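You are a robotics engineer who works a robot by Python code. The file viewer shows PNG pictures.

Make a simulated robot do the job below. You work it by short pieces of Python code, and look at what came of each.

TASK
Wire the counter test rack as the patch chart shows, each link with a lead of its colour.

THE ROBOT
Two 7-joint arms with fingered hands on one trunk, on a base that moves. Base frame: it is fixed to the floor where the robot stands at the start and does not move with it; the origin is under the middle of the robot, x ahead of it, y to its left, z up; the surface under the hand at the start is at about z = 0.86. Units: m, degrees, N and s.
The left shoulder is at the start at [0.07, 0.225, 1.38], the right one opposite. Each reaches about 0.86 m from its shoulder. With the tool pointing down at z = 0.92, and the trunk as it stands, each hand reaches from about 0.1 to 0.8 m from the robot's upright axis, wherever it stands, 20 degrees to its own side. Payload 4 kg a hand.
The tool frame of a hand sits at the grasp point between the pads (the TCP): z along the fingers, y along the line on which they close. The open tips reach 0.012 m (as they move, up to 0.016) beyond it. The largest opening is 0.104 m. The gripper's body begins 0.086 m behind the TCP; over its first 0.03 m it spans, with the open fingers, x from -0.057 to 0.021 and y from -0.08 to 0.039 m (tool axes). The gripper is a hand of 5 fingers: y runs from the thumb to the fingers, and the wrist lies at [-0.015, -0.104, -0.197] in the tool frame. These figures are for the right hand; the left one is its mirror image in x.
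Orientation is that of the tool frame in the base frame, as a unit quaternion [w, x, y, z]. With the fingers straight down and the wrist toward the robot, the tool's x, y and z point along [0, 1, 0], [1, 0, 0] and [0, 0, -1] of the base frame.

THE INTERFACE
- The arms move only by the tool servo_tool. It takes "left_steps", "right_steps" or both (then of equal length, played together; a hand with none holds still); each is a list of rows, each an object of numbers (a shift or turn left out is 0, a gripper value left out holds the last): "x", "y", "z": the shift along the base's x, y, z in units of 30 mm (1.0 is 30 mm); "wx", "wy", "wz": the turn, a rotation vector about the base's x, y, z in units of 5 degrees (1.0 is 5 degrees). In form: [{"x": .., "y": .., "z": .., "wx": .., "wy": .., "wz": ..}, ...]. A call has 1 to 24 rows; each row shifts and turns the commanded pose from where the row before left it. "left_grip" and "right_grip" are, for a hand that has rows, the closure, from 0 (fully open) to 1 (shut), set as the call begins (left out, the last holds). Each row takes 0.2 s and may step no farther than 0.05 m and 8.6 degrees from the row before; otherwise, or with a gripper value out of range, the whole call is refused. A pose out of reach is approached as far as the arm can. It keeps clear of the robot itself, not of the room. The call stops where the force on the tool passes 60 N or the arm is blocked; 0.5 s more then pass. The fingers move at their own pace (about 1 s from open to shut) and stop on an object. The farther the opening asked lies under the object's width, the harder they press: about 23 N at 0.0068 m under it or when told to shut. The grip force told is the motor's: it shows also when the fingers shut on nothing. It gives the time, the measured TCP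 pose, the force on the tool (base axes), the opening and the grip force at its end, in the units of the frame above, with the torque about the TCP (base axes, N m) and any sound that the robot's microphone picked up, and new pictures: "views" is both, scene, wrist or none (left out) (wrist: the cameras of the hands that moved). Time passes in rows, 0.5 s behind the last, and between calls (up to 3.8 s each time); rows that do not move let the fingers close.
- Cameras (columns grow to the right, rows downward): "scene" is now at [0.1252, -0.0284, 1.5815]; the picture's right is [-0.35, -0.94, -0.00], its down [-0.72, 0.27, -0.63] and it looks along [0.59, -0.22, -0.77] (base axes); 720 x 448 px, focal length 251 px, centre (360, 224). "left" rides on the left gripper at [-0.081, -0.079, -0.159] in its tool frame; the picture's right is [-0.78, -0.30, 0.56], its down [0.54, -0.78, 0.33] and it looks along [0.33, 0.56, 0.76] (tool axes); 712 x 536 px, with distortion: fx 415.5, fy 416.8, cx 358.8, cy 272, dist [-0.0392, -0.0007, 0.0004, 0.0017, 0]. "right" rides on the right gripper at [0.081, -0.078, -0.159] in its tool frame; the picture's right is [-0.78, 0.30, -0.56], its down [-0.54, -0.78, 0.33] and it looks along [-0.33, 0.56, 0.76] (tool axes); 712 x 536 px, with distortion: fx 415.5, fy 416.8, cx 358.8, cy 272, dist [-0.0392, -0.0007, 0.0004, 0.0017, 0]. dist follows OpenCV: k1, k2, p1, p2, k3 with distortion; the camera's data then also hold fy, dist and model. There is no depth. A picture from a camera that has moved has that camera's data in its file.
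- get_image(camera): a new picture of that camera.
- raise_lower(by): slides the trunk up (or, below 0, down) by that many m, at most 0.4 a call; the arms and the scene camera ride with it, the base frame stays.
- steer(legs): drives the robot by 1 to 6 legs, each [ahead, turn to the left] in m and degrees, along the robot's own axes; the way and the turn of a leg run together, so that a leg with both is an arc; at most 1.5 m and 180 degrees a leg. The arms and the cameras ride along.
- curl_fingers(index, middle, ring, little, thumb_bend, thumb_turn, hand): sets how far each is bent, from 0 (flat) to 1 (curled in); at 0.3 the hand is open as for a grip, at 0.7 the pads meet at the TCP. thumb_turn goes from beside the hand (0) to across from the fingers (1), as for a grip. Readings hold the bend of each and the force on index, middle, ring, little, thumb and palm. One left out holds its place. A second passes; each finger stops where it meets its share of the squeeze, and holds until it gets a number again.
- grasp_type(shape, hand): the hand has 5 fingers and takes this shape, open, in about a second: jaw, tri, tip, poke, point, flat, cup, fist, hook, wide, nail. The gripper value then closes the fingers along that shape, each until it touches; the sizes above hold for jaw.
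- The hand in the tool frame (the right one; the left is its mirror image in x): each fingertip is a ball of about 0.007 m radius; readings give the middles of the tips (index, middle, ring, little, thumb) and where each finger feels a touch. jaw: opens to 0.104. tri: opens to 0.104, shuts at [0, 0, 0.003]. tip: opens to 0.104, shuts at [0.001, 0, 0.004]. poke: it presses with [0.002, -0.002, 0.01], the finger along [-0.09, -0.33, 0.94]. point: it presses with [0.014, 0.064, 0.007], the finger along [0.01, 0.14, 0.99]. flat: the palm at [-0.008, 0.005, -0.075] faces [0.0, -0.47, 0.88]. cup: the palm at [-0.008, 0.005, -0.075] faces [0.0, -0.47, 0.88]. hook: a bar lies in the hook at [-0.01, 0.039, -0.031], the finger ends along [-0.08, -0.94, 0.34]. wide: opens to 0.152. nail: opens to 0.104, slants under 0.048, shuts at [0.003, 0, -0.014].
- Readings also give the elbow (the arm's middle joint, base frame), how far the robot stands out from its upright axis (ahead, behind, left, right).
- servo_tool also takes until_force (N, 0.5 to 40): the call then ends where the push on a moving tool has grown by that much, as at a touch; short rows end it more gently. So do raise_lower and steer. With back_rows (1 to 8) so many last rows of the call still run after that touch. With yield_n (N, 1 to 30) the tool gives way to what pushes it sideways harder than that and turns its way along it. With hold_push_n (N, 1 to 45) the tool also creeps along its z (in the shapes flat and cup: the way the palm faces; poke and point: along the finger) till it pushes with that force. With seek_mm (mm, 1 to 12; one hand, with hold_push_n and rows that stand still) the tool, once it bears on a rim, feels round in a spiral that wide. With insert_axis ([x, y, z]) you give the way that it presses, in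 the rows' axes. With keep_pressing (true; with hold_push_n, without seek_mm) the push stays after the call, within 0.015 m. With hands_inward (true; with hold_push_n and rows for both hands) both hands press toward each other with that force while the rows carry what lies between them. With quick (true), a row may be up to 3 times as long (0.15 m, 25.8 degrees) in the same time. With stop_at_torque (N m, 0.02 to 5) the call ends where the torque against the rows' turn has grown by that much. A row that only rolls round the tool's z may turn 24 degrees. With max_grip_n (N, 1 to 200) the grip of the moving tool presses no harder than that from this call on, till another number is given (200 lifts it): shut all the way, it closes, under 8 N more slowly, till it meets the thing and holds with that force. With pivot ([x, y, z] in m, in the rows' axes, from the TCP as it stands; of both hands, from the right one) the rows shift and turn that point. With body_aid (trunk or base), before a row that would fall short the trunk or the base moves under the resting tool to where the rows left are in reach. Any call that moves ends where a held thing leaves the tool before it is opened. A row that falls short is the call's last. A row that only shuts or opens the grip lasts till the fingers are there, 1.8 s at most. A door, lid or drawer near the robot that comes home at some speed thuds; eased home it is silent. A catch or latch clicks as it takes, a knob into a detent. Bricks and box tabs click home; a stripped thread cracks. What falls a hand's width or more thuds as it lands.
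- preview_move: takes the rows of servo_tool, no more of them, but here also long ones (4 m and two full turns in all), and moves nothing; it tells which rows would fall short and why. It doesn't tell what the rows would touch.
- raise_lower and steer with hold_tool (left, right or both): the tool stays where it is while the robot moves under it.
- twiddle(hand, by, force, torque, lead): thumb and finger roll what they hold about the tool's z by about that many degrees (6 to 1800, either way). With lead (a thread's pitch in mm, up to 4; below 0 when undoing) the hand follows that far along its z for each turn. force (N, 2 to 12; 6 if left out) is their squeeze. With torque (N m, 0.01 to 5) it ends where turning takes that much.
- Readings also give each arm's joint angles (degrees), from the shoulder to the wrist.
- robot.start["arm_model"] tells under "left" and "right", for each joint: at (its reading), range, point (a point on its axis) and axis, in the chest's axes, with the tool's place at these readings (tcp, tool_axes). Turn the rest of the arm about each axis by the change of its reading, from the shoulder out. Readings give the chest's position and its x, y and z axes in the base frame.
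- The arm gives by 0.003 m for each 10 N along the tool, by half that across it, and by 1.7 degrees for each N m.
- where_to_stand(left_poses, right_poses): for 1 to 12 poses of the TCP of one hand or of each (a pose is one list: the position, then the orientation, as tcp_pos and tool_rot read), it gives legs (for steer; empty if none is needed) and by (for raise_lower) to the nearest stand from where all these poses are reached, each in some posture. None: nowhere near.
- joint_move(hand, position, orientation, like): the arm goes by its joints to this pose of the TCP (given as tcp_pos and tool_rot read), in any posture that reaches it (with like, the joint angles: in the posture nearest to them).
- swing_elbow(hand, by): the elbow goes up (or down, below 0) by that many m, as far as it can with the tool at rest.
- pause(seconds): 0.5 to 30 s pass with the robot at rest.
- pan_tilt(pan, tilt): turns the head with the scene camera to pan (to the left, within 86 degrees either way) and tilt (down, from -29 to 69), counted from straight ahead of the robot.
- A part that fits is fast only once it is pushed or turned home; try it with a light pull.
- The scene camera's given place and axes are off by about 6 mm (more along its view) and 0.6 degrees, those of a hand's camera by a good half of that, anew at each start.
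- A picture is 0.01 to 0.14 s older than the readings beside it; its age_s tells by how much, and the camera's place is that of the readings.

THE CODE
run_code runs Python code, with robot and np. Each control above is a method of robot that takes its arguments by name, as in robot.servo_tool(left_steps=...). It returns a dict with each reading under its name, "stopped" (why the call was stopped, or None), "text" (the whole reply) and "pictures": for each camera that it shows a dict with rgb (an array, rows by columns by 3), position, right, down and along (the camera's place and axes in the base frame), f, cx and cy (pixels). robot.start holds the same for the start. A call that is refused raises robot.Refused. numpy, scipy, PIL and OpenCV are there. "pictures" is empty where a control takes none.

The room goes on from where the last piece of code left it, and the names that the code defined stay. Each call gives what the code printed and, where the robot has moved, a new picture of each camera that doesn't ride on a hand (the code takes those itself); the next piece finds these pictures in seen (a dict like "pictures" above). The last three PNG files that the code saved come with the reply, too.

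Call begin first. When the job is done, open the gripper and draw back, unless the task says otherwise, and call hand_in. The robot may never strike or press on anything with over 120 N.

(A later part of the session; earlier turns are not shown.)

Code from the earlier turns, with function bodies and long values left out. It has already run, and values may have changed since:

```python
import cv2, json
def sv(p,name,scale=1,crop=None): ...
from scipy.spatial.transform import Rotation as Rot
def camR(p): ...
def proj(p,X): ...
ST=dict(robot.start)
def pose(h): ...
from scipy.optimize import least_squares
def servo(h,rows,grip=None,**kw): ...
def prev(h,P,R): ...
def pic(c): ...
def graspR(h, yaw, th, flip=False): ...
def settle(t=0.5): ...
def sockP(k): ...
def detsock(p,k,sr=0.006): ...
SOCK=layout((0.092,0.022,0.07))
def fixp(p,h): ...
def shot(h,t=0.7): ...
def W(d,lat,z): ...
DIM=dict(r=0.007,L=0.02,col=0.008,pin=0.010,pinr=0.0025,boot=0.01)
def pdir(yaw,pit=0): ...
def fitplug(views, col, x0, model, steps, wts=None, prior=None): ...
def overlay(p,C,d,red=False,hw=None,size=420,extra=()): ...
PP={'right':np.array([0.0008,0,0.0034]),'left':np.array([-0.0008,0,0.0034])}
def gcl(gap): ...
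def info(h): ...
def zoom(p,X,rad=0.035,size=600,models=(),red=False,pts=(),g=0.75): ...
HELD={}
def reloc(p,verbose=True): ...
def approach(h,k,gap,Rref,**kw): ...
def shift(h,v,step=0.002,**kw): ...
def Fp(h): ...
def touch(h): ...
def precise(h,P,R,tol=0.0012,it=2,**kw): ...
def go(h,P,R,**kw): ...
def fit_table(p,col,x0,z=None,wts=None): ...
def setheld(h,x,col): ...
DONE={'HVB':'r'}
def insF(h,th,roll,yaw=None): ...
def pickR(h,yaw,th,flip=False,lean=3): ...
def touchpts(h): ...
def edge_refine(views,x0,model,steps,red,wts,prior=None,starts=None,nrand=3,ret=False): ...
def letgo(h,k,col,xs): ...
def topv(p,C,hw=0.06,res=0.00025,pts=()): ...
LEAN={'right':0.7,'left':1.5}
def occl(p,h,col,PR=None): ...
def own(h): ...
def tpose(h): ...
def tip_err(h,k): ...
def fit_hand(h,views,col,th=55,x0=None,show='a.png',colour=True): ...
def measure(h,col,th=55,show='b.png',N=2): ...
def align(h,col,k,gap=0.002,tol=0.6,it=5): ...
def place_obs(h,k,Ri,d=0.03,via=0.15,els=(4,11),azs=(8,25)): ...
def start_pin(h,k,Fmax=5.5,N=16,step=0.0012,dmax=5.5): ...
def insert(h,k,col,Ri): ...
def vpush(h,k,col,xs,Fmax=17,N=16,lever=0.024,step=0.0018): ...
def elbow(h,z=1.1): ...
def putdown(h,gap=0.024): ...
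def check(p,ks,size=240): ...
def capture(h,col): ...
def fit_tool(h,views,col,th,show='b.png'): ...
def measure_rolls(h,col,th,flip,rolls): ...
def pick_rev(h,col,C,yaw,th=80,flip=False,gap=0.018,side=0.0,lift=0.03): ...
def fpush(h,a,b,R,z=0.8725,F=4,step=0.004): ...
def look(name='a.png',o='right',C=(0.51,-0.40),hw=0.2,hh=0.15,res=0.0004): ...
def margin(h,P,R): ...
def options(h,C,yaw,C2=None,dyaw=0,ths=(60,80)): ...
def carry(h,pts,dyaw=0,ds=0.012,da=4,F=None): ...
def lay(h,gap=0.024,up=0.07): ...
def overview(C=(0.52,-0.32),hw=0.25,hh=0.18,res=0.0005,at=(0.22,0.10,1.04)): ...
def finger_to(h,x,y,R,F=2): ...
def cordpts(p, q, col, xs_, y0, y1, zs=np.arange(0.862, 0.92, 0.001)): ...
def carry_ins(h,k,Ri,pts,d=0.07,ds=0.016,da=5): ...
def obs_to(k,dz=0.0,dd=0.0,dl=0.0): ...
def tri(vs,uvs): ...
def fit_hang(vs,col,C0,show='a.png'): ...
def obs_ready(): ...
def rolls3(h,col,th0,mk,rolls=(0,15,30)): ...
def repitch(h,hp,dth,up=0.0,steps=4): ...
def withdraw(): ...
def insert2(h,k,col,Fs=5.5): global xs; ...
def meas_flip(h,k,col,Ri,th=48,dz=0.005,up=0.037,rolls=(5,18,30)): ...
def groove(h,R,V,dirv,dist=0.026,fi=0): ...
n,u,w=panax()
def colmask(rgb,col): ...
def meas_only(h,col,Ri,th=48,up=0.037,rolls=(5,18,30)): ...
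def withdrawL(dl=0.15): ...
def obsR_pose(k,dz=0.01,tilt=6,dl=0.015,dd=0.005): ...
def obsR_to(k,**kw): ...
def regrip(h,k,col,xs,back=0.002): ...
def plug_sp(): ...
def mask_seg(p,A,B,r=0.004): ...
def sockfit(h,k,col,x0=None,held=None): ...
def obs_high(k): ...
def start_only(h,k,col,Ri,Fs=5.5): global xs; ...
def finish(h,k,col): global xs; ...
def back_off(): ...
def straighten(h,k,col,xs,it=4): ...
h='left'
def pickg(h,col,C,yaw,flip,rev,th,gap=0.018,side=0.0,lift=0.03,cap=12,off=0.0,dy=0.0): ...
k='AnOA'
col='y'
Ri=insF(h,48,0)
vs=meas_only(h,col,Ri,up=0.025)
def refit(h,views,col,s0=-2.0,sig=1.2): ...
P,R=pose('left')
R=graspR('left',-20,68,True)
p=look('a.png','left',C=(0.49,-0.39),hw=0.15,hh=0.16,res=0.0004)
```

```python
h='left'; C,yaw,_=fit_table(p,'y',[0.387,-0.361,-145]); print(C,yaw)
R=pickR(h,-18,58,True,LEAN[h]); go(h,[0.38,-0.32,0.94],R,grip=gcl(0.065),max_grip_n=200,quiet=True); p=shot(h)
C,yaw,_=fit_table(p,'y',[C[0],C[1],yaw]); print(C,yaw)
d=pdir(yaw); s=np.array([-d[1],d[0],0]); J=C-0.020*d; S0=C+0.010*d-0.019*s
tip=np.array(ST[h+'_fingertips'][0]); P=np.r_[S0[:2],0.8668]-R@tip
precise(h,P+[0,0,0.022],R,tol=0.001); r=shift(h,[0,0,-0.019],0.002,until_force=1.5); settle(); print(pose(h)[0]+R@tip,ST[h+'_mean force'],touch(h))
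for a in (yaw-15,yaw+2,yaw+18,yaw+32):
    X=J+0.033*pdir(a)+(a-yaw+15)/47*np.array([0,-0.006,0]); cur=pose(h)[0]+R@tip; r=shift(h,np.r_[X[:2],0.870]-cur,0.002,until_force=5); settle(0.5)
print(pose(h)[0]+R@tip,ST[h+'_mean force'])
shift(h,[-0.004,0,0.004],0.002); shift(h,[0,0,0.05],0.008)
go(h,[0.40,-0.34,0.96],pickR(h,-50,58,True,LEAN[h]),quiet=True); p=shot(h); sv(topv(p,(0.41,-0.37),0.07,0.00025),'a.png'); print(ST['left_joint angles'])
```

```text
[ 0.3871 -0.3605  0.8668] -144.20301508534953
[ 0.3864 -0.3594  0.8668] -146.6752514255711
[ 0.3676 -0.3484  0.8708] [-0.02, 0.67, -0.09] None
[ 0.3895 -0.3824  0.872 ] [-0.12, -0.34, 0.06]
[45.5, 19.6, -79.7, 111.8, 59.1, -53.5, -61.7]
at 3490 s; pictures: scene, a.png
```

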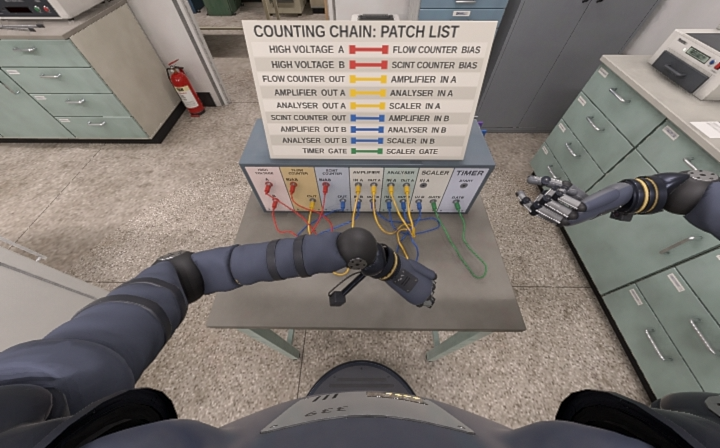

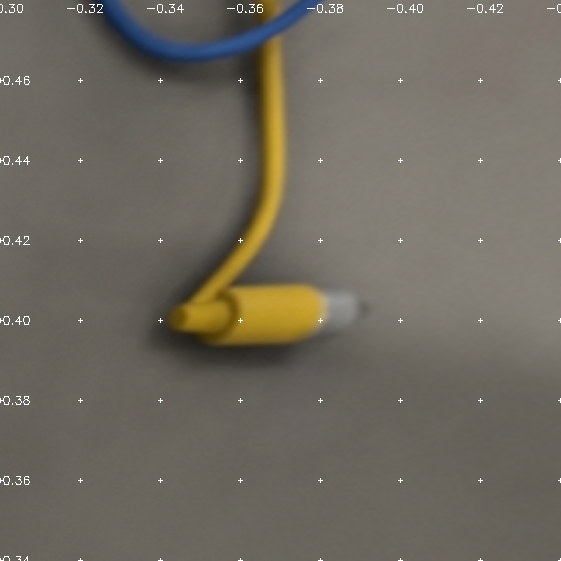

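```python
R=pickR(h,-85,58,True,LEAN[h])
finger_to(h,0.402,-0.326,R)
shift(h,[0,0,0.0012],0.001); r=shift(h,[-0.006,-0.038,0],0.003,until_force=4); settle(); print(pose(h)[0],ST[h+'_mean force'])
shift(h,[0,0.006,0.003],0.003); shift(h,[0,0,0.05],0.01)
go(h,[0.40,-0.36,0.96],pickR(h,-50,58,True,LEAN[h]),grip=gcl(0.018),max_grip_n=200,quiet=True); p=shot(h); sv(topv(p,(0.41,-0.38),0.07,0.00025),'a.png'); print(ST['left_joint angles'])
```

```text
STOP: stopped in row 9 (left hand): the force on the tool changed by as much as was asked; the commanded pose now lies on the row's line, as far along as the tool got
finger [ 0.401  -0.3243  0.8733] [-0.29, 0.48, 0.58]
[ 0.3937 -0.3633  0.8739] [0.1, -0.07, 0.06]
[45.9, 16.6, -80.4, 108.9, 58.7, -53.0, -61.2]
at 3505 s; pictures: scene, a.png
```

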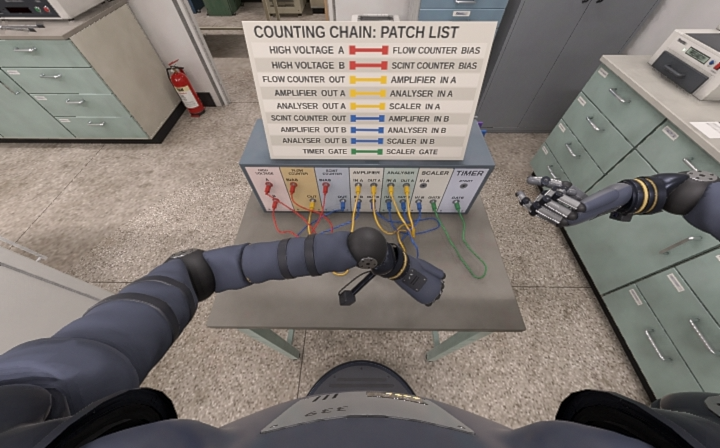

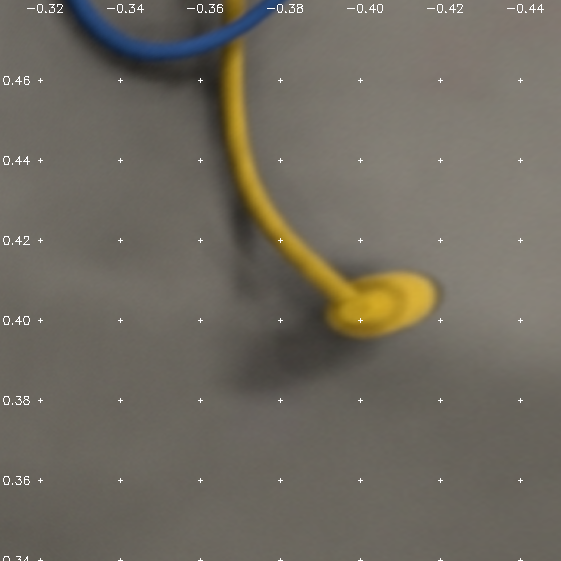

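```python
p1=p
go(h,[0.41,-0.38,0.95],pickR(h,5,58,True,LEAN[h]),quiet=True); p2=shot(h)
X=np.array([0.40,-0.392,0.875])
z1,f1=zoom(p1,X,rad=0.045,size=480); z2,f2=zoom(p2,X,rad=0.045,size=480); sv(np.hstack([z1,z2]),'a.png'); print(ST['left_joint angles'])
```

```text
[24.1, 0.1, -75.4, 108.3, -4.4, -77.3, -7.7]
at 3509 s; pictures: scene, a.png
```

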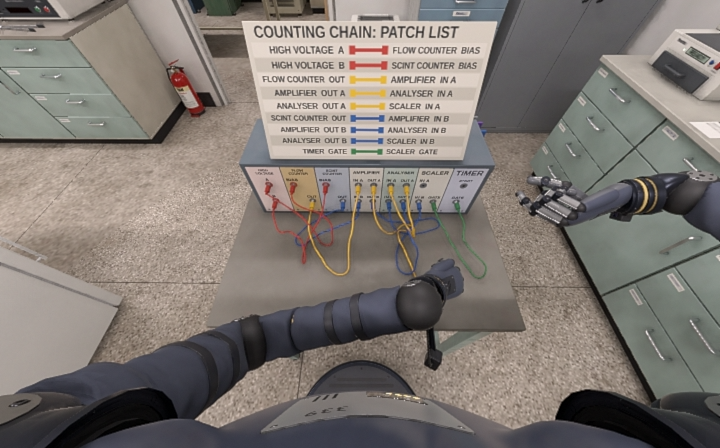

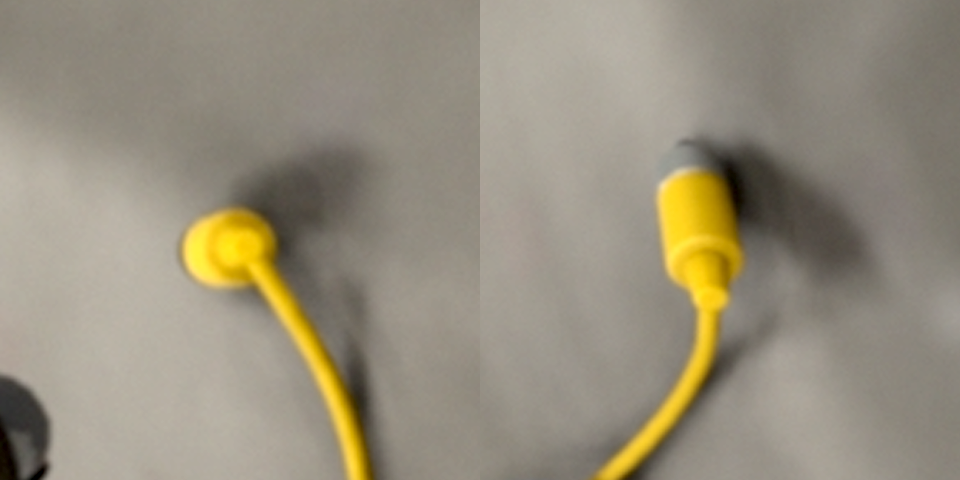

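```python
def d3(yw,ph): return np.array([np.cos(np.radians(yw))*np.cos(np.radians(ph)),np.sin(np.radians(yw))*np.cos(np.radians(ph)),-np.sin(np.radians(ph))])
def fit_free(vs,col,x0):
    model=lambda x:(x[:3],d3(x[3],x[4]),DIM); st=[1e-3,1e-3,1e-3,3,3]; wts=[np.ones(v['rgb'].shape[:2],'f4') for v in vs]
    x,c=fitplug(vs,col,np.array(x0,float),model,st,wts=wts); x=edge_refine(vs,x,model,st,False,wts)
    C,d,_=model(x); sv(np.hstack([zoom(v,C,rad=0.035,size=400,models=[(C,d)])[0] for v in vs]),'a.png'); return x
x=fit_free([p1,p2],'y',[0.395,-0.388,0.877,-70,35]); print(x, x[:3]+0.028*d3(*x[3:]))
```

```text
[  0.4018  -0.3943   0.8775 -79.5723  28.3578] [ 0.4063 -0.4185  0.8642]
at 3509 s; pictures: a.png
```

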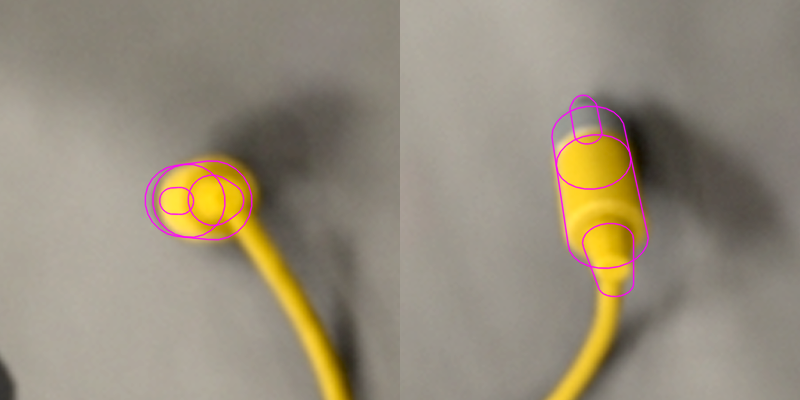

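```python
R=graspR(h,x[3],48+31,True); Pg=x[:3]-R@PP[h]; print(margin(h,Pg,R),prev(h,Pg,R).split('\n')[0])
go(h,Pg-R[:,2]*0.04,R,grip=gcl(0.022),max_grip_n=200,quiet=True); p3=shot(h); print(ST['left_joint angles'])
x=fit_free([p2,p3],'y',x); print(x, x[:3]+0.028*d3(*x[3:]))
```

```text
15.131785601191421 every row is in reach
[54.6, -5.0, -82.0, 70.7, 91.2, -78.5, -96.6]
[  0.4034  -0.3952   0.8754 -80.2916  35.8189] [ 0.4073 -0.4176  0.859 ]
at 3513 s; pictures: scene, a.png
```

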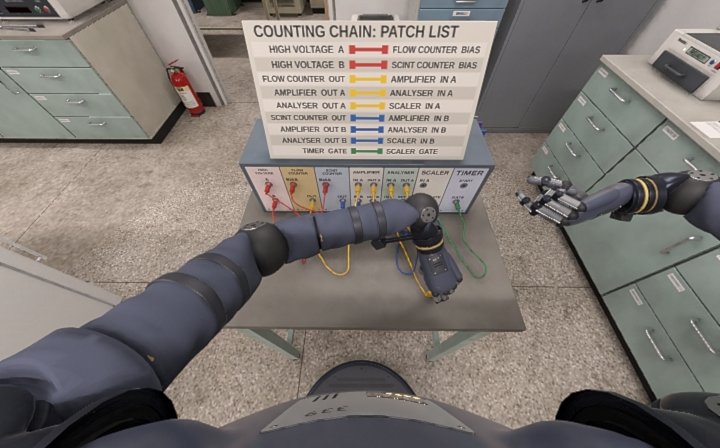

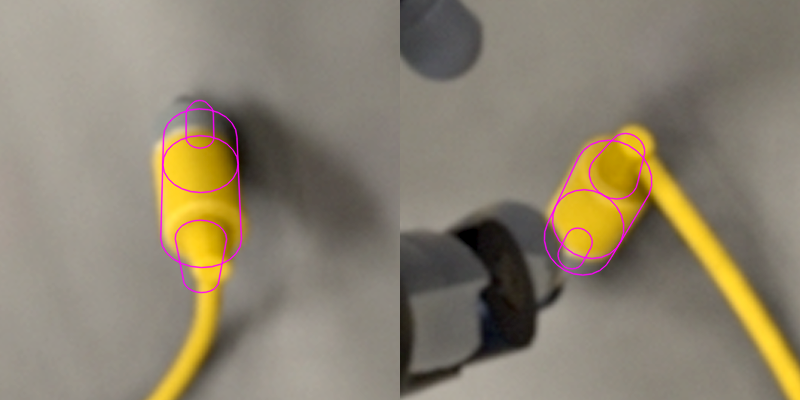

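```python
def zc(ph): s_,c_=np.sin(np.radians(ph)),np.cos(np.radians(ph)); return 0.8602+max(0.018*s_+0.0066*c_,0.026*s_+0.0022)
def fit_nose(vs,col,x0):
    model=lambda x:(np.array([x[0],x[1],zc(x[3])]),d3(x[2],x[3]),DIM); st=[1e-3,1e-3,3,3]; wts=[np.ones(v['rgb'].shape[:2],'f4') for v in vs]
    x,c=fitplug(vs,col,np.array(x0,float),model,st,wts=wts); x2=edge_refine(vs,x,model,st,False,wts); print(x,x2)
    C,d,_=model(x2); return x2,C,d,np.hstack([zoom(v,C,rad=0.03,size=300,models=[(C,d)])[0] for v in vs])
p4=shot(h); ims=[]
for vs_ in ([p1],[p2],[p4]):
    x2,Cn,dn,im=fit_nose(vs_,'y',[0.403,-0.395,-80,28]); ims.append(im)
x2,Cn,dn,im=fit_nose([p1,p2,p4],'y',[0.403,-0.395,-80,28]); print(Cn)
sv(np.vstack([np.hstack(ims),im]),'a.png')
```

```text
[  0.4022  -0.3951 -79.7656  28.4386] [  0.4026  -0.397  -80.4071  25.1092]
[   0.4096   -0.4    -116.9728    2.708 ] [  0.3995  -0.3952 -60.7734  41.6401]
[  0.4026  -0.3935 -83.0081  35.0251] [  0.4036  -0.394  -86.8692  39.8379]
[  0.4023  -0.3948 -80.9256  31.9032] [  0.402   -0.3937 -80.7979  36.6576]
[ 0.402  -0.3937  0.8779]
at 3513 s; pictures: scene, a.png
```

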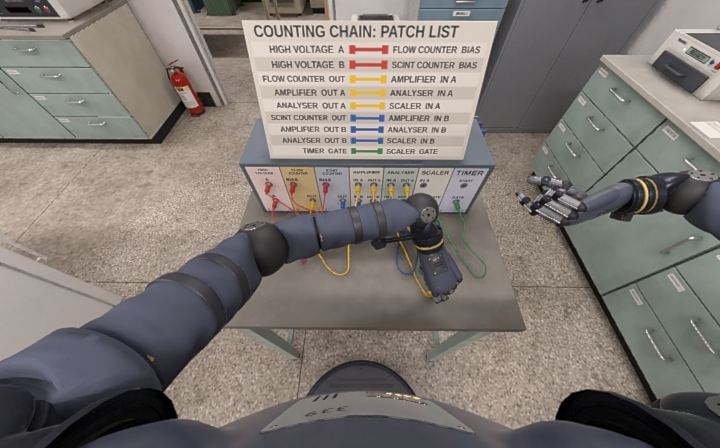

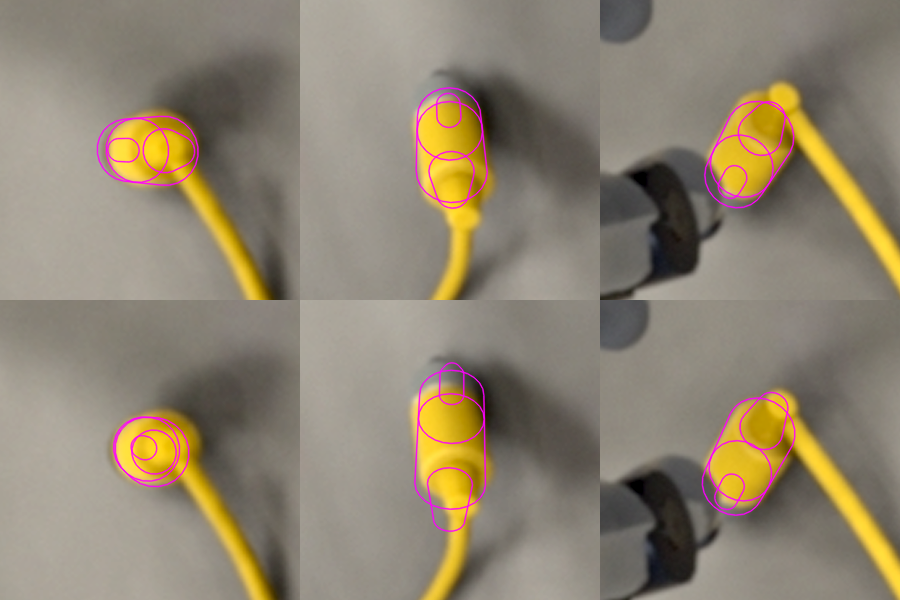

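```python
k='ScIA'; col='y'; Ri=insF(h,48,0)
Pw,Rw=obsR_pose(k,dz=0.065,tilt=19,dl=0.03,dd=0.0); print(prev('right',Pw,Rw).split('\n')[0])
Cg=np.array([0.4025,-0.3943,0.876]); R=graspR(h,-79,80,True); Pg=Cg-R@PP[h]
precise(h,Pg-R[:,2]*0.016,R,tol=0.001); precise(h,Pg,R,tol=0.001,ds=0.004); settle(0.5); print(pose(h)[0]-Pg,ST[h+'_mean force'],touch(h))
servo(h,[{}]*6,grip=1.0,max_grip_n=6); print('closed',ST[h+'_finger_gap'],ST[h+'_finger_force'],touch(h))
shift(h,[0,0,0.015],0.004); servo(h,[{}]*2,grip=1.0,max_grip_n=14); shift(h,[0,0,0.01],0.005); settle(); info(h)
q_=shot(h,0.5); P_,R_=pose(h); sv(overlay(q_,P_+R_@PP[h],d3(-79,32),size=400),'c.png')
```

```text
every row is in reach
[-0.0018 -0.0003 -0.0002] [-0.35, -0.28, 0.27] None
closed 0.009 6.0  [[-0.0014, 0.0052, 0.0042], -, -, -, [0.0004, -0.0074, 0.0021]]
left P [ 0.3992 -0.3949  0.9042] gap 0.0065 grip 13.9 F [0.48, -0.02, -0.11] T [-0.02, 0.01, -0.02] ff [13.0, 0.0, 0.0, 0.0, 13.0, 0.0] tips [-0.0013, 0.011, 0.0054] [-0.0033, -0.0124, 0.0034] ['left_touch: [[-0.003, 0.0067, 0.0042], -, -, -, [-0.0018, -0.0073, 0.0026]]']
at 3526 s; pictures: scene, c.png
```

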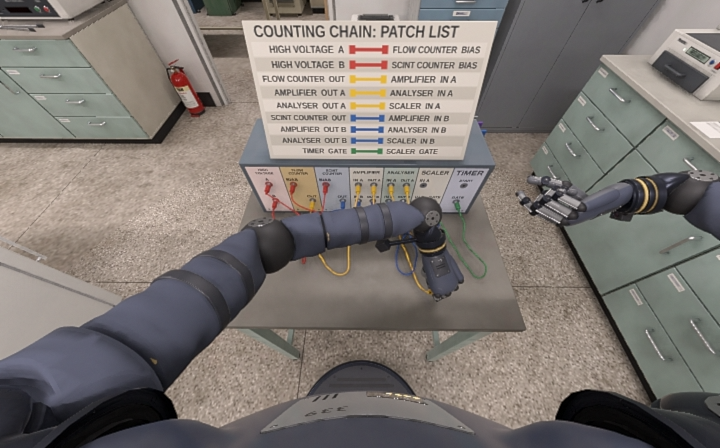

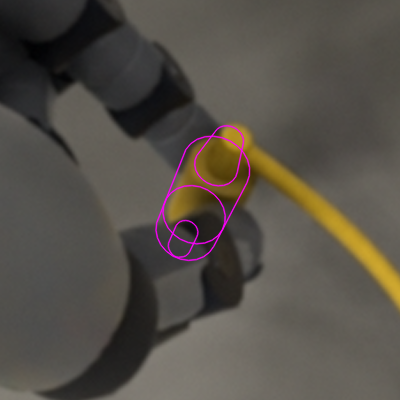

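```python
carry_ins(h,k,Ri,[[0.44,-0.43,0.925],[0.505,-0.445,0.965],[0.555,-0.425,0.995]],d=0.078,ds=0.018)
obs_high(k)
vs=meas_only(h,col,Ri,up=0.02)
```

```text
carried [ 0.595 -0.416  1.006] [0.2, 0.1, -0.9]  [[-0.0011, 0.0067, 0.0046], -, -, -, [-0.0011, -0.0066, 0.0028]] [53.0, 4.1, -75.5, 88.3, 23.7, -51.1, -20.5]
(np.float64(0.066), np.float64(0.061))
held: C [-0.1 -3.   7. ] e 2.4 theta -51.5 side 4.0 tip [21.8 -1.1 24.4]
 [[-0.0024, 0.0067, 0.005], -, -, -, [-0.0009, -0.0085, 0.004]]
at 3540 s; pictures: scene, b.png
```

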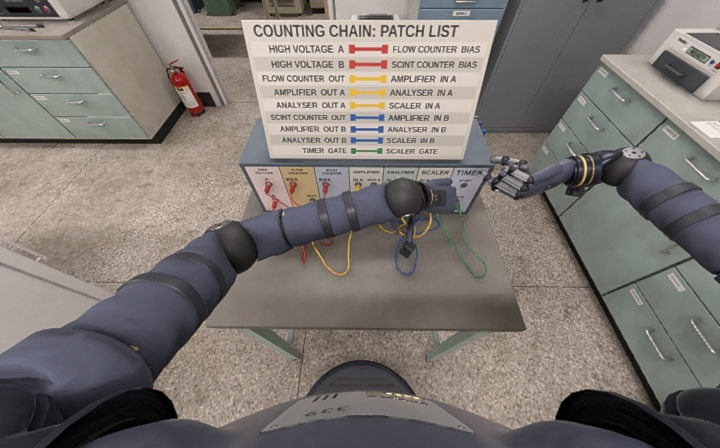

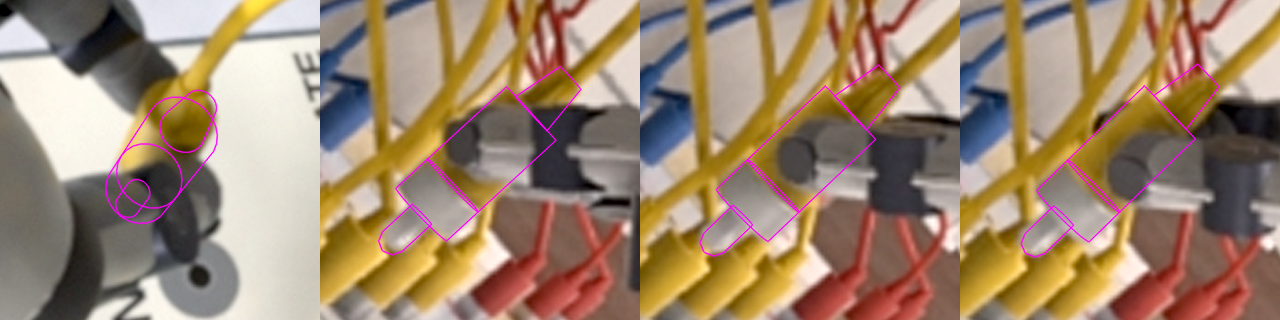

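```python
shift(h,[0,0,0.022],0.011); P,R=pose(h); c=P+R@PP[h]; vs=[]
for ro in (5,18,30):
    R=insF(h,48,ro); go(h,c-0.008*n-R@PP[h],R,da=5,quiet=True); v=capture(h,col); vs+=v if not vs else v[1:]
go(h,c-Ri@PP[h]-[0,0,0.022],Ri,quiet=True)
fit_tool(h,vs,col,-48,show='a.png'); print(touch(h))
```

```text
held: C [ 0.2 -1.   5.2] e 0.7 theta -49.2 side 4.9 tip [21.3  1.4 23.4]
 [[-0.0006, 0.0053, 0.0044], -, -, -, [-0.0011, -0.0067, 0.0036]]
at 3547 s; pictures: scene, a.png
```

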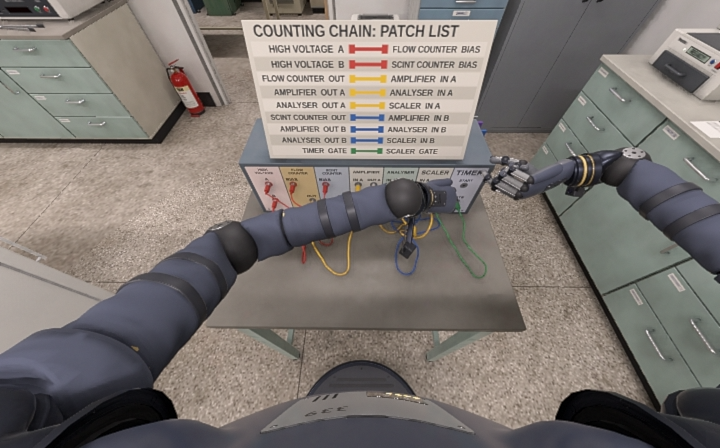

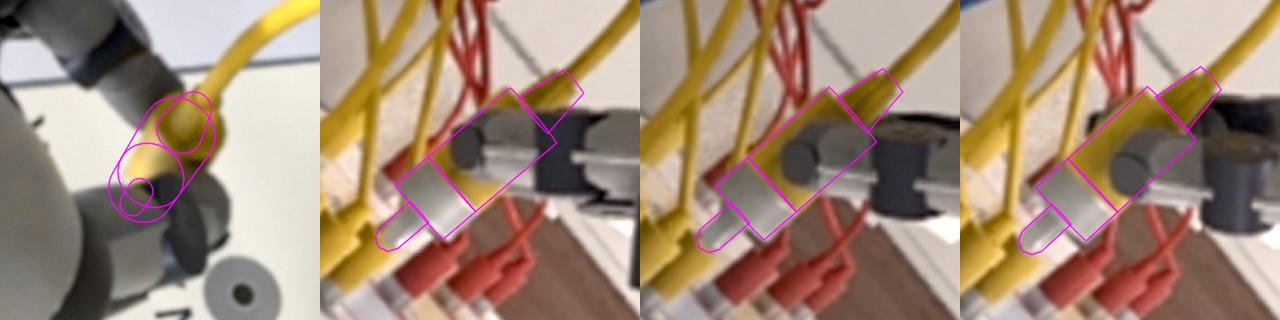

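```python
def dvec(a,b,s=-1): a,b=np.radians([a,b]); return np.array([s*np.sin(a)*np.cos(b),np.sin(b),np.cos(a)*np.cos(b)])
model=lambda x:(x[:3],dvec(x[3],x[4]),DIM); st=[1e-3,1e-3,1e-3,3,3]; wts=[v['w'] for v in vs]; res=[]
for x0 in ([-0.001,-0.0015,0.0055,-49,0],[-0.001,-0.0007,0.0055,-49,-3],[-0.0005,-0.002,0.006,-50,3]):
    xx=edge_refine(vs,np.array(x0,float),model,st,False,wts,prior=lambda x:0.3*((x[1]+0.0008)/0.0015)**2+0.3*(x[4]/4)**2,nrand=2); res.append(xx)
    print(np.round(xx[:3]*1000,1),np.round(xx[3:],1),np.round((xx[:3]+0.028*dvec(*xx[3:]))*1000,1))
X=np.array([0,0,0.006])
sv(np.hstack([zoom(vs[0],X,rad=0.022,size=340)[0]]+[zoom(vs[0],X,rad=0.022,size=340,models=[model(xx)[:2]])[0] for xx in res]),'a.png')
```

```text
[ 0.2 -1.1  5.1] [-49.    5.5] [21.3  1.6 23.4]
[ 0.2 -1.   5.2] [-49.2   4.9] [21.3  1.4 23.4]
[0.1 0.3 4.9] [-48.8   2.1] [21.1  1.3 23.4]
at 3547 s; pictures: a.png
```

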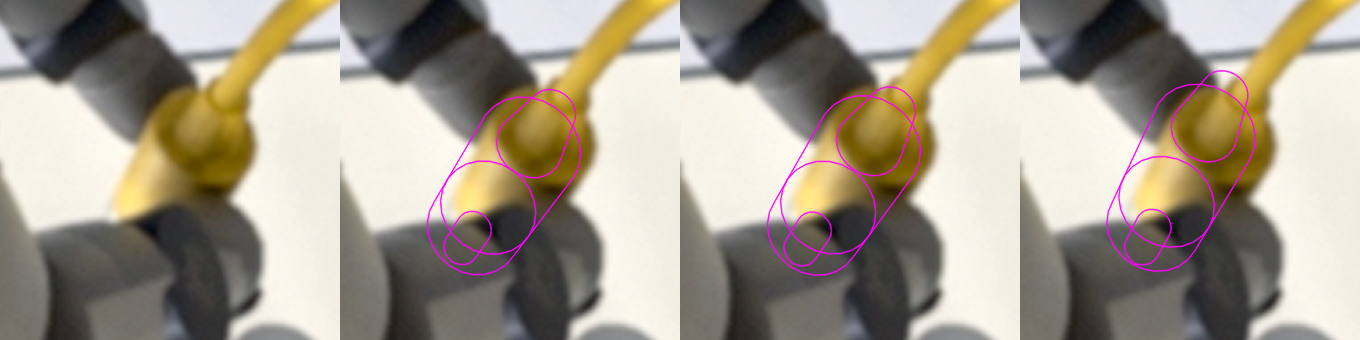

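```python
v0=dict(capture(h,col)[0]); dn=np.array([-np.cos(np.radians(50)),0,np.sin(np.radians(50))]); C0=np.array([0.0002,-0.001,0.0052])
m2=lambda x:(C0+dn*x[0]+np.array([0,x[1],0]),dvec(x[2],x[3]),DIM)
xx,c=fitplug([v0],col,[0.002,0,-50,1],m2,[1e-3,1e-3,3,3],wts=[v0['w']],prior=lambda x:np.array([(x[2]+50)/0.5,(x[3]-1)/1.0]))
print(xx); xx=edge_refine([v0],xx,m2,[1e-3,1e-3,3,3],False,[v0['w']],prior=lambda x:0.5*((x[2]+50)/1.5)**2+0.5*((x[3]-1)/3)**2); print(xx)
Cn,dn_,_=m2(xx); setheld(h,np.r_[Cn,xx[2],xx[3]],col); print(np.round(HELD[h]['C']*1000,1),np.round(HELD[h]['tip']*1000,1))
sv(zoom(v0,X,rad=0.022,size=340,models=[(Cn,dn_)])[0],'b.png')
approach(h,k,0.005,Ri,ds=0.01,quiet=True); align(h,col,k)
a=reloc(fixp(pic(h),h)); b=reloc(fixp(pic('right'),'right')); P,R=tpose(h); T=P+R@HELD[h]['tip']; ms=[(P+R@HELD[h]['C'],R@HELD[h]['d'])]
sv(np.hstack([zoom(b,T-0.006*n,rad=0.02,size=450,models=m_,pts=[sockP(k)])[0] for m_ in (ms,[])]+[zoom(a,T,rad=0.03,size=450,models=ms,pts=[sockP(k)])[0]]),'c.png'); print(touch(h))
```

```text
[  0.0025   0.0026 -50.205   -0.0007]
[  0.0037   0.0029 -49.7587   0.2251]
[-2.2  1.9  8. ] [19.2  2.  26.1]
left at [ 0.6406 -0.4202  1.002 ] err 4.2mm 0.3deg F [-0.5, 0.6, -0.1] q [57.3, 2.2, -75.2, 77.6, 33.3, -45.7, -26.3]
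aligned after 4 [-1.6 -0.2 -0. ] [-0.4  0.4]
left reloc 3 [ 0.8 -0.   0.1] [ 0.09 -0.06 -0.03] res 0.16
right few sockets ['ScIA']
 [[-0.0006, 0.0055, 0.0045], -, -, -, [-0.0013, -0.0068, 0.0035]]
at 3555 s; pictures: scene, b.png, a.png, c.png
```

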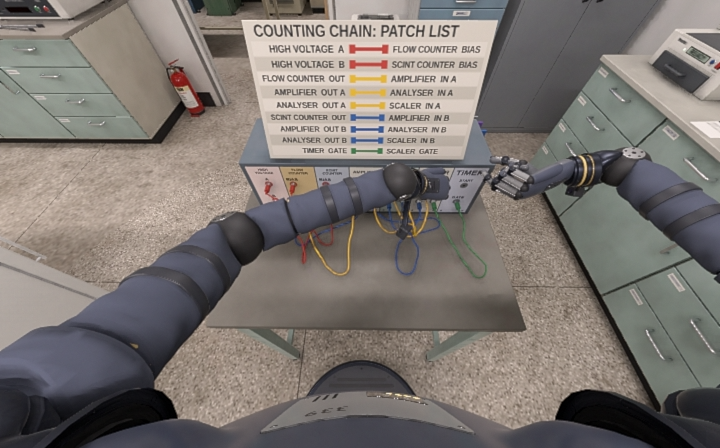

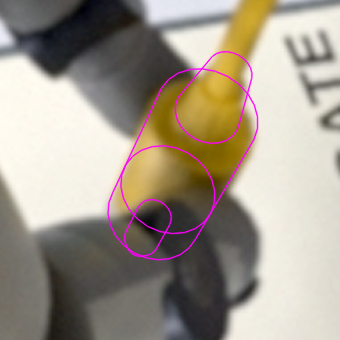

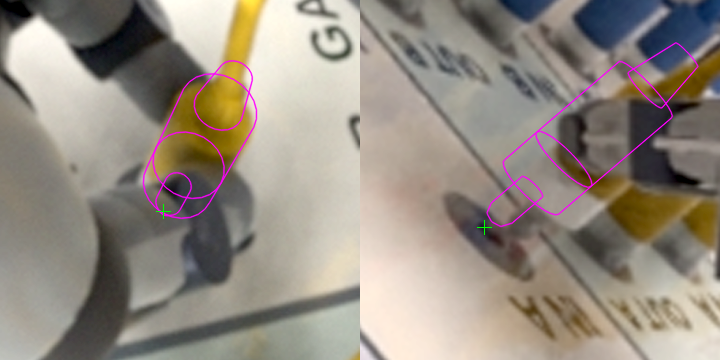

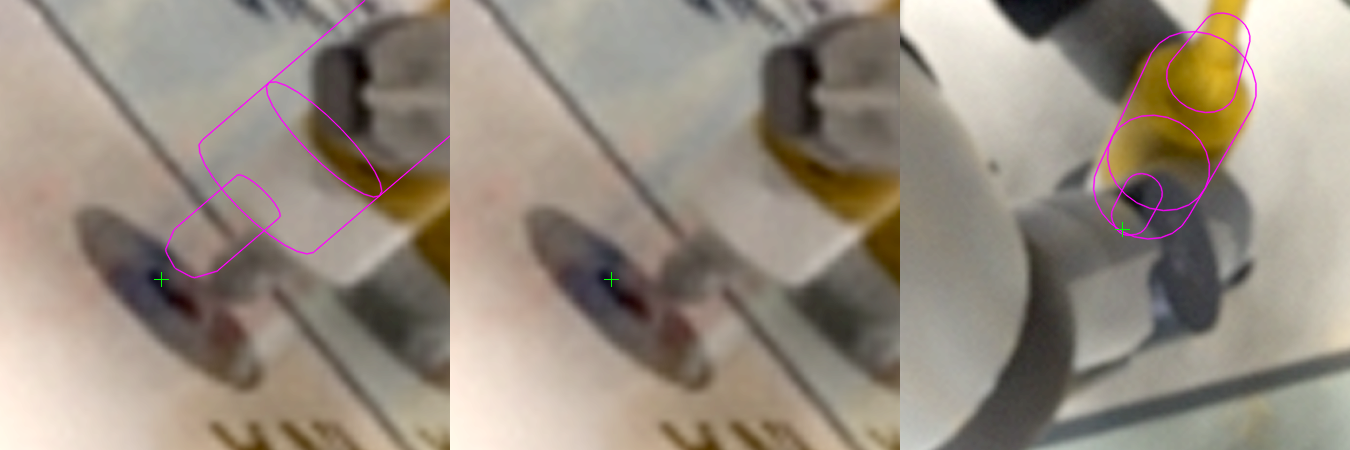

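```python
CORR={}
def reloc(p,verbose=True):
    q=dict(p); det={k:d for k in SOCK for d in [detsock(p,k,0.004)] if d is not None}
    def mk(x):
        q=dict(p); q['position']=p['position']+x[:3]; q['right'],q['down'],q['along']=(Rot.from_rotvec(x[3:]).as_matrix()@camR(p)).T; return q
    old=CORR.get(p['h']); same=old is not None and np.linalg.norm(old[0]-p['position'])<0.003
    if p['h']=='right' and len(det)<2:
        if same: return mk(old[1])
        if not det: return q
    elif len(det)<2:
        if verbose: print(p['h'],'few sockets',list(det))
        return q
    X=np.array([sockP(k) for k in det]); U=np.array([d[0] for d in det.values()])
    s=least_squares(lambda x:np.r_[(proj(mk(x),X)-U).ravel()/0.3,x[:3]/0.0007,x[3:]/0.0015],np.zeros(6),x_scale=1e-3,loss='soft_l1' if len(det)>1 else 'linear')
    if verbose: print(p['h'],'reloc',list(det),np.round(s.x[:3]*1000,1),np.round(np.degrees(s.x[3:]),2),'res %.2f'%np.std(proj(mk(s.x),X)-U))
    if len(det)==1: CORR[p['h']]=(p['position'].copy(),s.x)
    return mk(s.x)
P,R=pose(h); go(h,P-0.02*n,R,quiet=True); c=W(0.085,SOCK[k][0],sockP(k)[2]+0.048); go(h,c-Ri@PP[h],Ri,quiet=True)
b=reloc(shot('right')); print(CORR); a=reloc(fixp(pic(h),h))
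vs=rolls3(h,col,-50,lambda ro:insF(h,48,ro),(3,17,31)); go(h,c-Ri@PP[h]-[0,0,0.03],Ri,quiet=True)
sv(zoom(b,sockP(k),rad=0.02,size=300,pts=[sockP(k)])[0],'c.png')
```

```text
right reloc ['ScIA'] [-0.4 -0.2 -1.1] [-0.08  0.05  0.02] res 0.04
{'right': (array([ 0.5328, -0.7013,  1.0931]), array([-0.0004, -0.0002, -0.0011, -0.0015,  0.0009,  0.0004]))}
left reloc ['ScIA', 'TS'] [ 0.8 -0.   0.6] [-0.01 -0.05  0.03] res 0.08
held: C [-1.7  0.4  5.8] e 2.4 theta -51.9 side 0.4 tip [20.3  0.5 23.1]
 [[-0.0012, 0.0055, 0.0036], -, -, -, [-0.0005, -0.0076, 0.004]]
at 3564 s; pictures: scene, b.png, c.png
```

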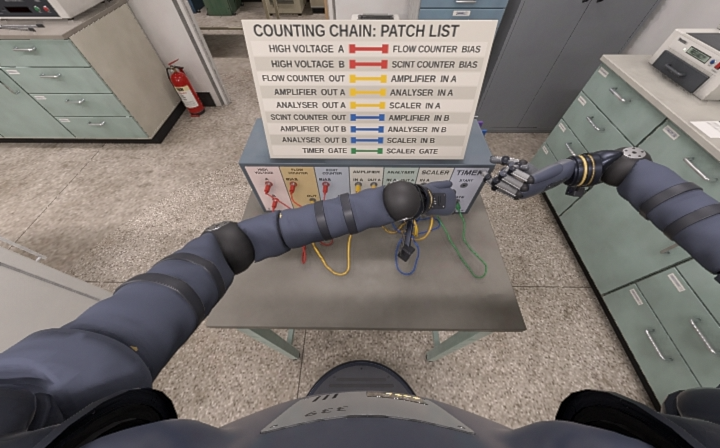

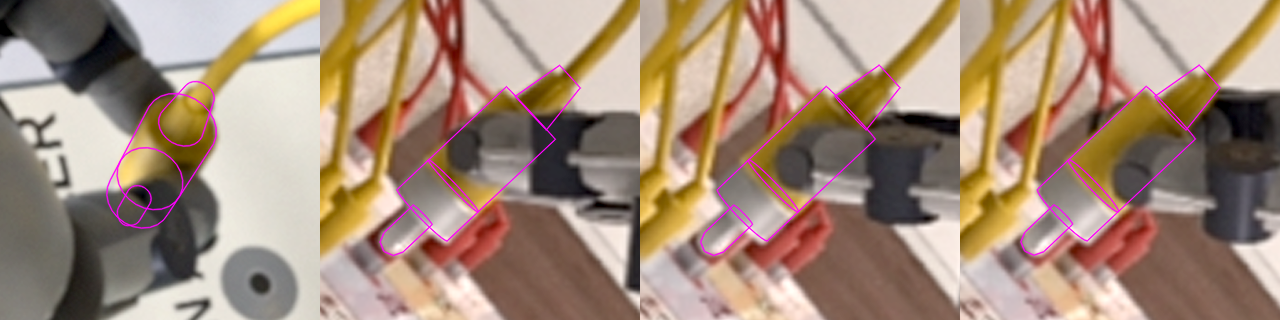

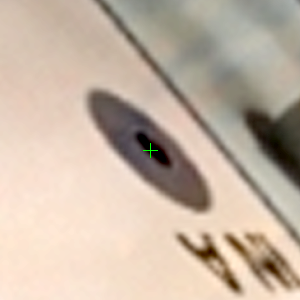

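```python
start_only(h,k,col,Ri,Fs=5.5)
```

```text
aligned after 1 [-1.8 -0.1  0.2] [-0.4  0.1]
start: -0.7:-0.1 0.6:0.0 1.2:0.9 1.7:1.7 3.0:2.5 3.6:3.1 3.9:4.5 5.0:5.5 5.2:6.4 [ 0.7 -0. ]  [[-0.0012, 0.0055, 0.0051], -, -, -, [-0.0019, -0.0068, 0.0041]]
at 3578 s; pictures: scene, a.png, c.png
```

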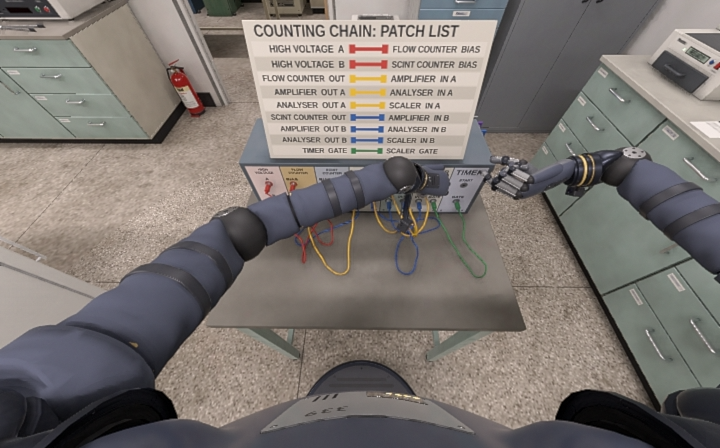

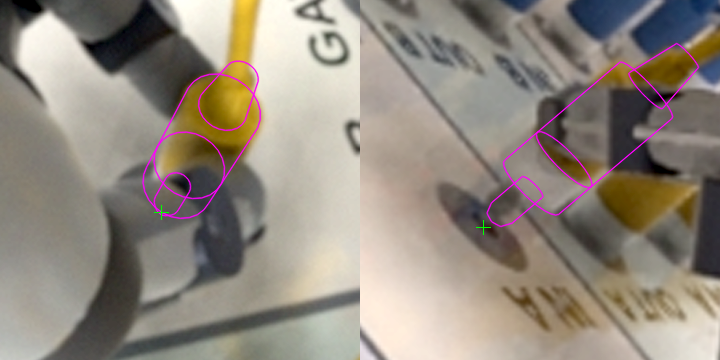

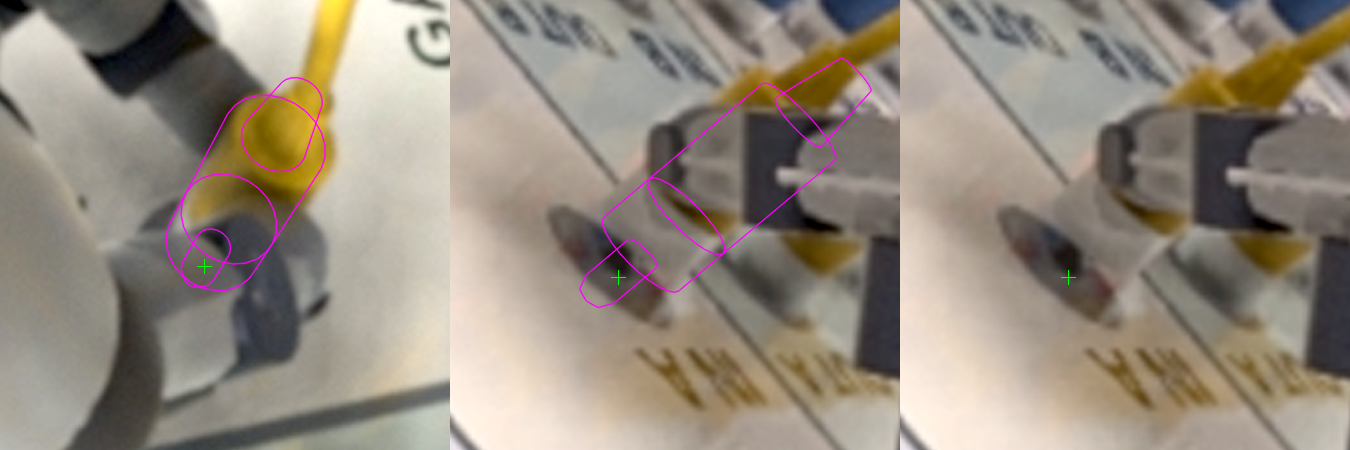

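```python
bref=b; reloc0=reloc
def track(p,ref,X,hw=22,srch=8):
    uv=np.round(proj(ref,X)).astype(int); g0=cv2.cvtColor(ref['rgb'],cv2.COLOR_RGB2GRAY).astype('f4'); g1=cv2.cvtColor(p['rgb'],cv2.COLOR_RGB2GRAY).astype('f4')
    T=g0[uv[1]-9:uv[1]+10,uv[0]-hw:uv[0]+hw+1]; S=g1[uv[1]-9-srch:uv[1]+10+srch,uv[0]-hw-srch:uv[0]+hw+1+srch]
    m=cv2.matchTemplate(cv2.resize(S,None,fx=4,fy=4,interpolation=cv2.INTER_CUBIC),cv2.resize(T,None,fx=4,fy=4,interpolation=cv2.INTER_CUBIC),cv2.TM_CCOEFF_NORMED)
    iy,ix=np.unravel_index(np.argmax(m),m.shape); return np.array([ix/4-srch,iy/4-srch]),m.max()
XL=sockP(k)+[0,0,0.019]
def reloc(p,verbose=True):
    if p['h']!='right' or np.linalg.norm(p['position']-bref['position'])>0.008: return reloc0(p,verbose)
    sh,sc=track(p,bref,XL)
    if sc<0.6: print('weak track',sc); return reloc0(p,verbose)
    q=dict(p); q['right'],q['down'],q['along']=camR(bref).T; z=np.dot(XL-bref['position'],bref['along'])
    q['position']=bref['position']-(sh[0]*bref['right']+sh[1]*bref['down'])*z/bref['f']
    if verbose: print('track',sh,sc)
    return q
b2=reloc(fixp(pic('right'),'right'))
xs,Cs,ds_,im=sockfit(h,k,col,[0.0055,0,2,0,0],HELD[h]['C']); print(xs,Fp(h),touch(h))
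sv(np.hstack([im,zoom(b2,sockP(k),rad=0.03,size=300,pts=[sockP(k),XL])[0]]),'c.png')
```

```text
track [-1.75  0.25] 0.796774
[ 0.0057 -1.1361  1.5404 -0.      0.0001] [-6.4  1.1  1. ]  [[-0.0012, 0.0055, 0.0051], -, -, -, [-0.0019, -0.0068, 0.0041]]
at 3578 s; pictures: c.png
```

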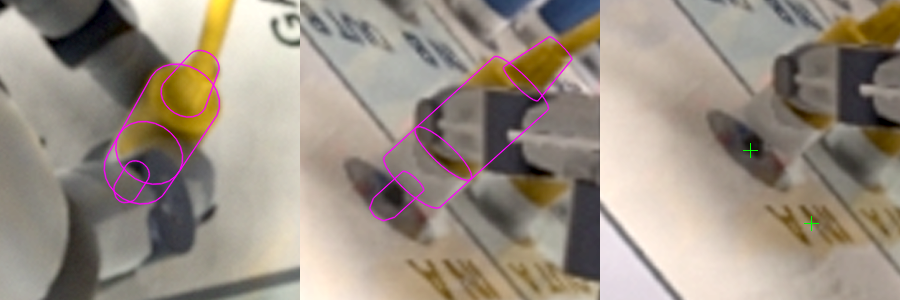

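```python
HELD[h]['hp']=HELD[h]['C']+[0,0,0]
snap,xs=vpush(h,k,col,xs,Fmax=16,N=10,step=0.0016); print(snap,touch(h),Fp(h))
```

```text
push: 5.9(-1.2,1.7)6.4N 5.7(0.3,-1.3)8.0N 5.9(-0.3,0.5)9.1N 11.9(-0.0,-3.1)11.1N 12.3(3.3,-2.7)11.3N 7.3(-2.8,4.1)11.2N heard: snap 4.3(1.4,3.4)9.3N 2.1(-0.3,1.4)8.7N 2.1(0.2,0.6)10.0N 1.9(0.3,0.4)12.9N
True  [[-0.0023, 0.0065, 0.006], -, -, -, [-0.002, -0.0077, 0.0035]] [-15.5  -1.2   0.8]
at 3589 s; pictures: scene, b.png
```

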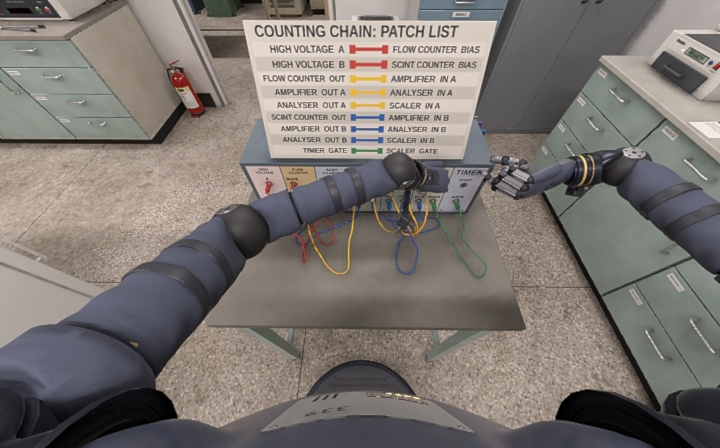

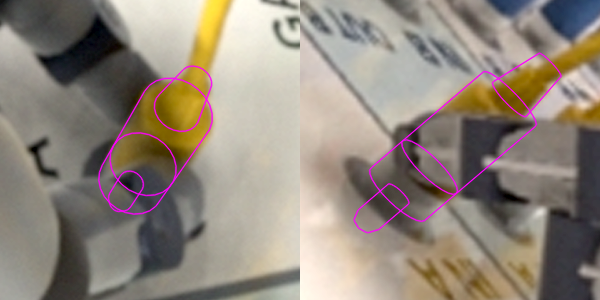

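```python
xs=letgo(h,k,col,xs); DONE[k]=col; reloc=reloc0
P,R=pose('left'); go('left',P-0.07*n+[0,0,0.04],R,quiet=True)
go('left',W(0.22,-0.33,1.10),graspR('left',0,66,True),quiet=True); print(ST['left_joint angles'],len(DONE))
q_=shot('right'); sv(q_['rgb'],'a.png',1.3)
ps=pic('scene'); sv(ps['rgb'][140:300,230:510],'c.png',4)
```

```text
ScIA final gap 1.8 right 0.8 up 4.2
[45.1, 87.2, -52.7, 133.7, 91.7, -43.7, -49.1] 18
at 3603 s; pictures: scene, b.png, a.png, c.png
```

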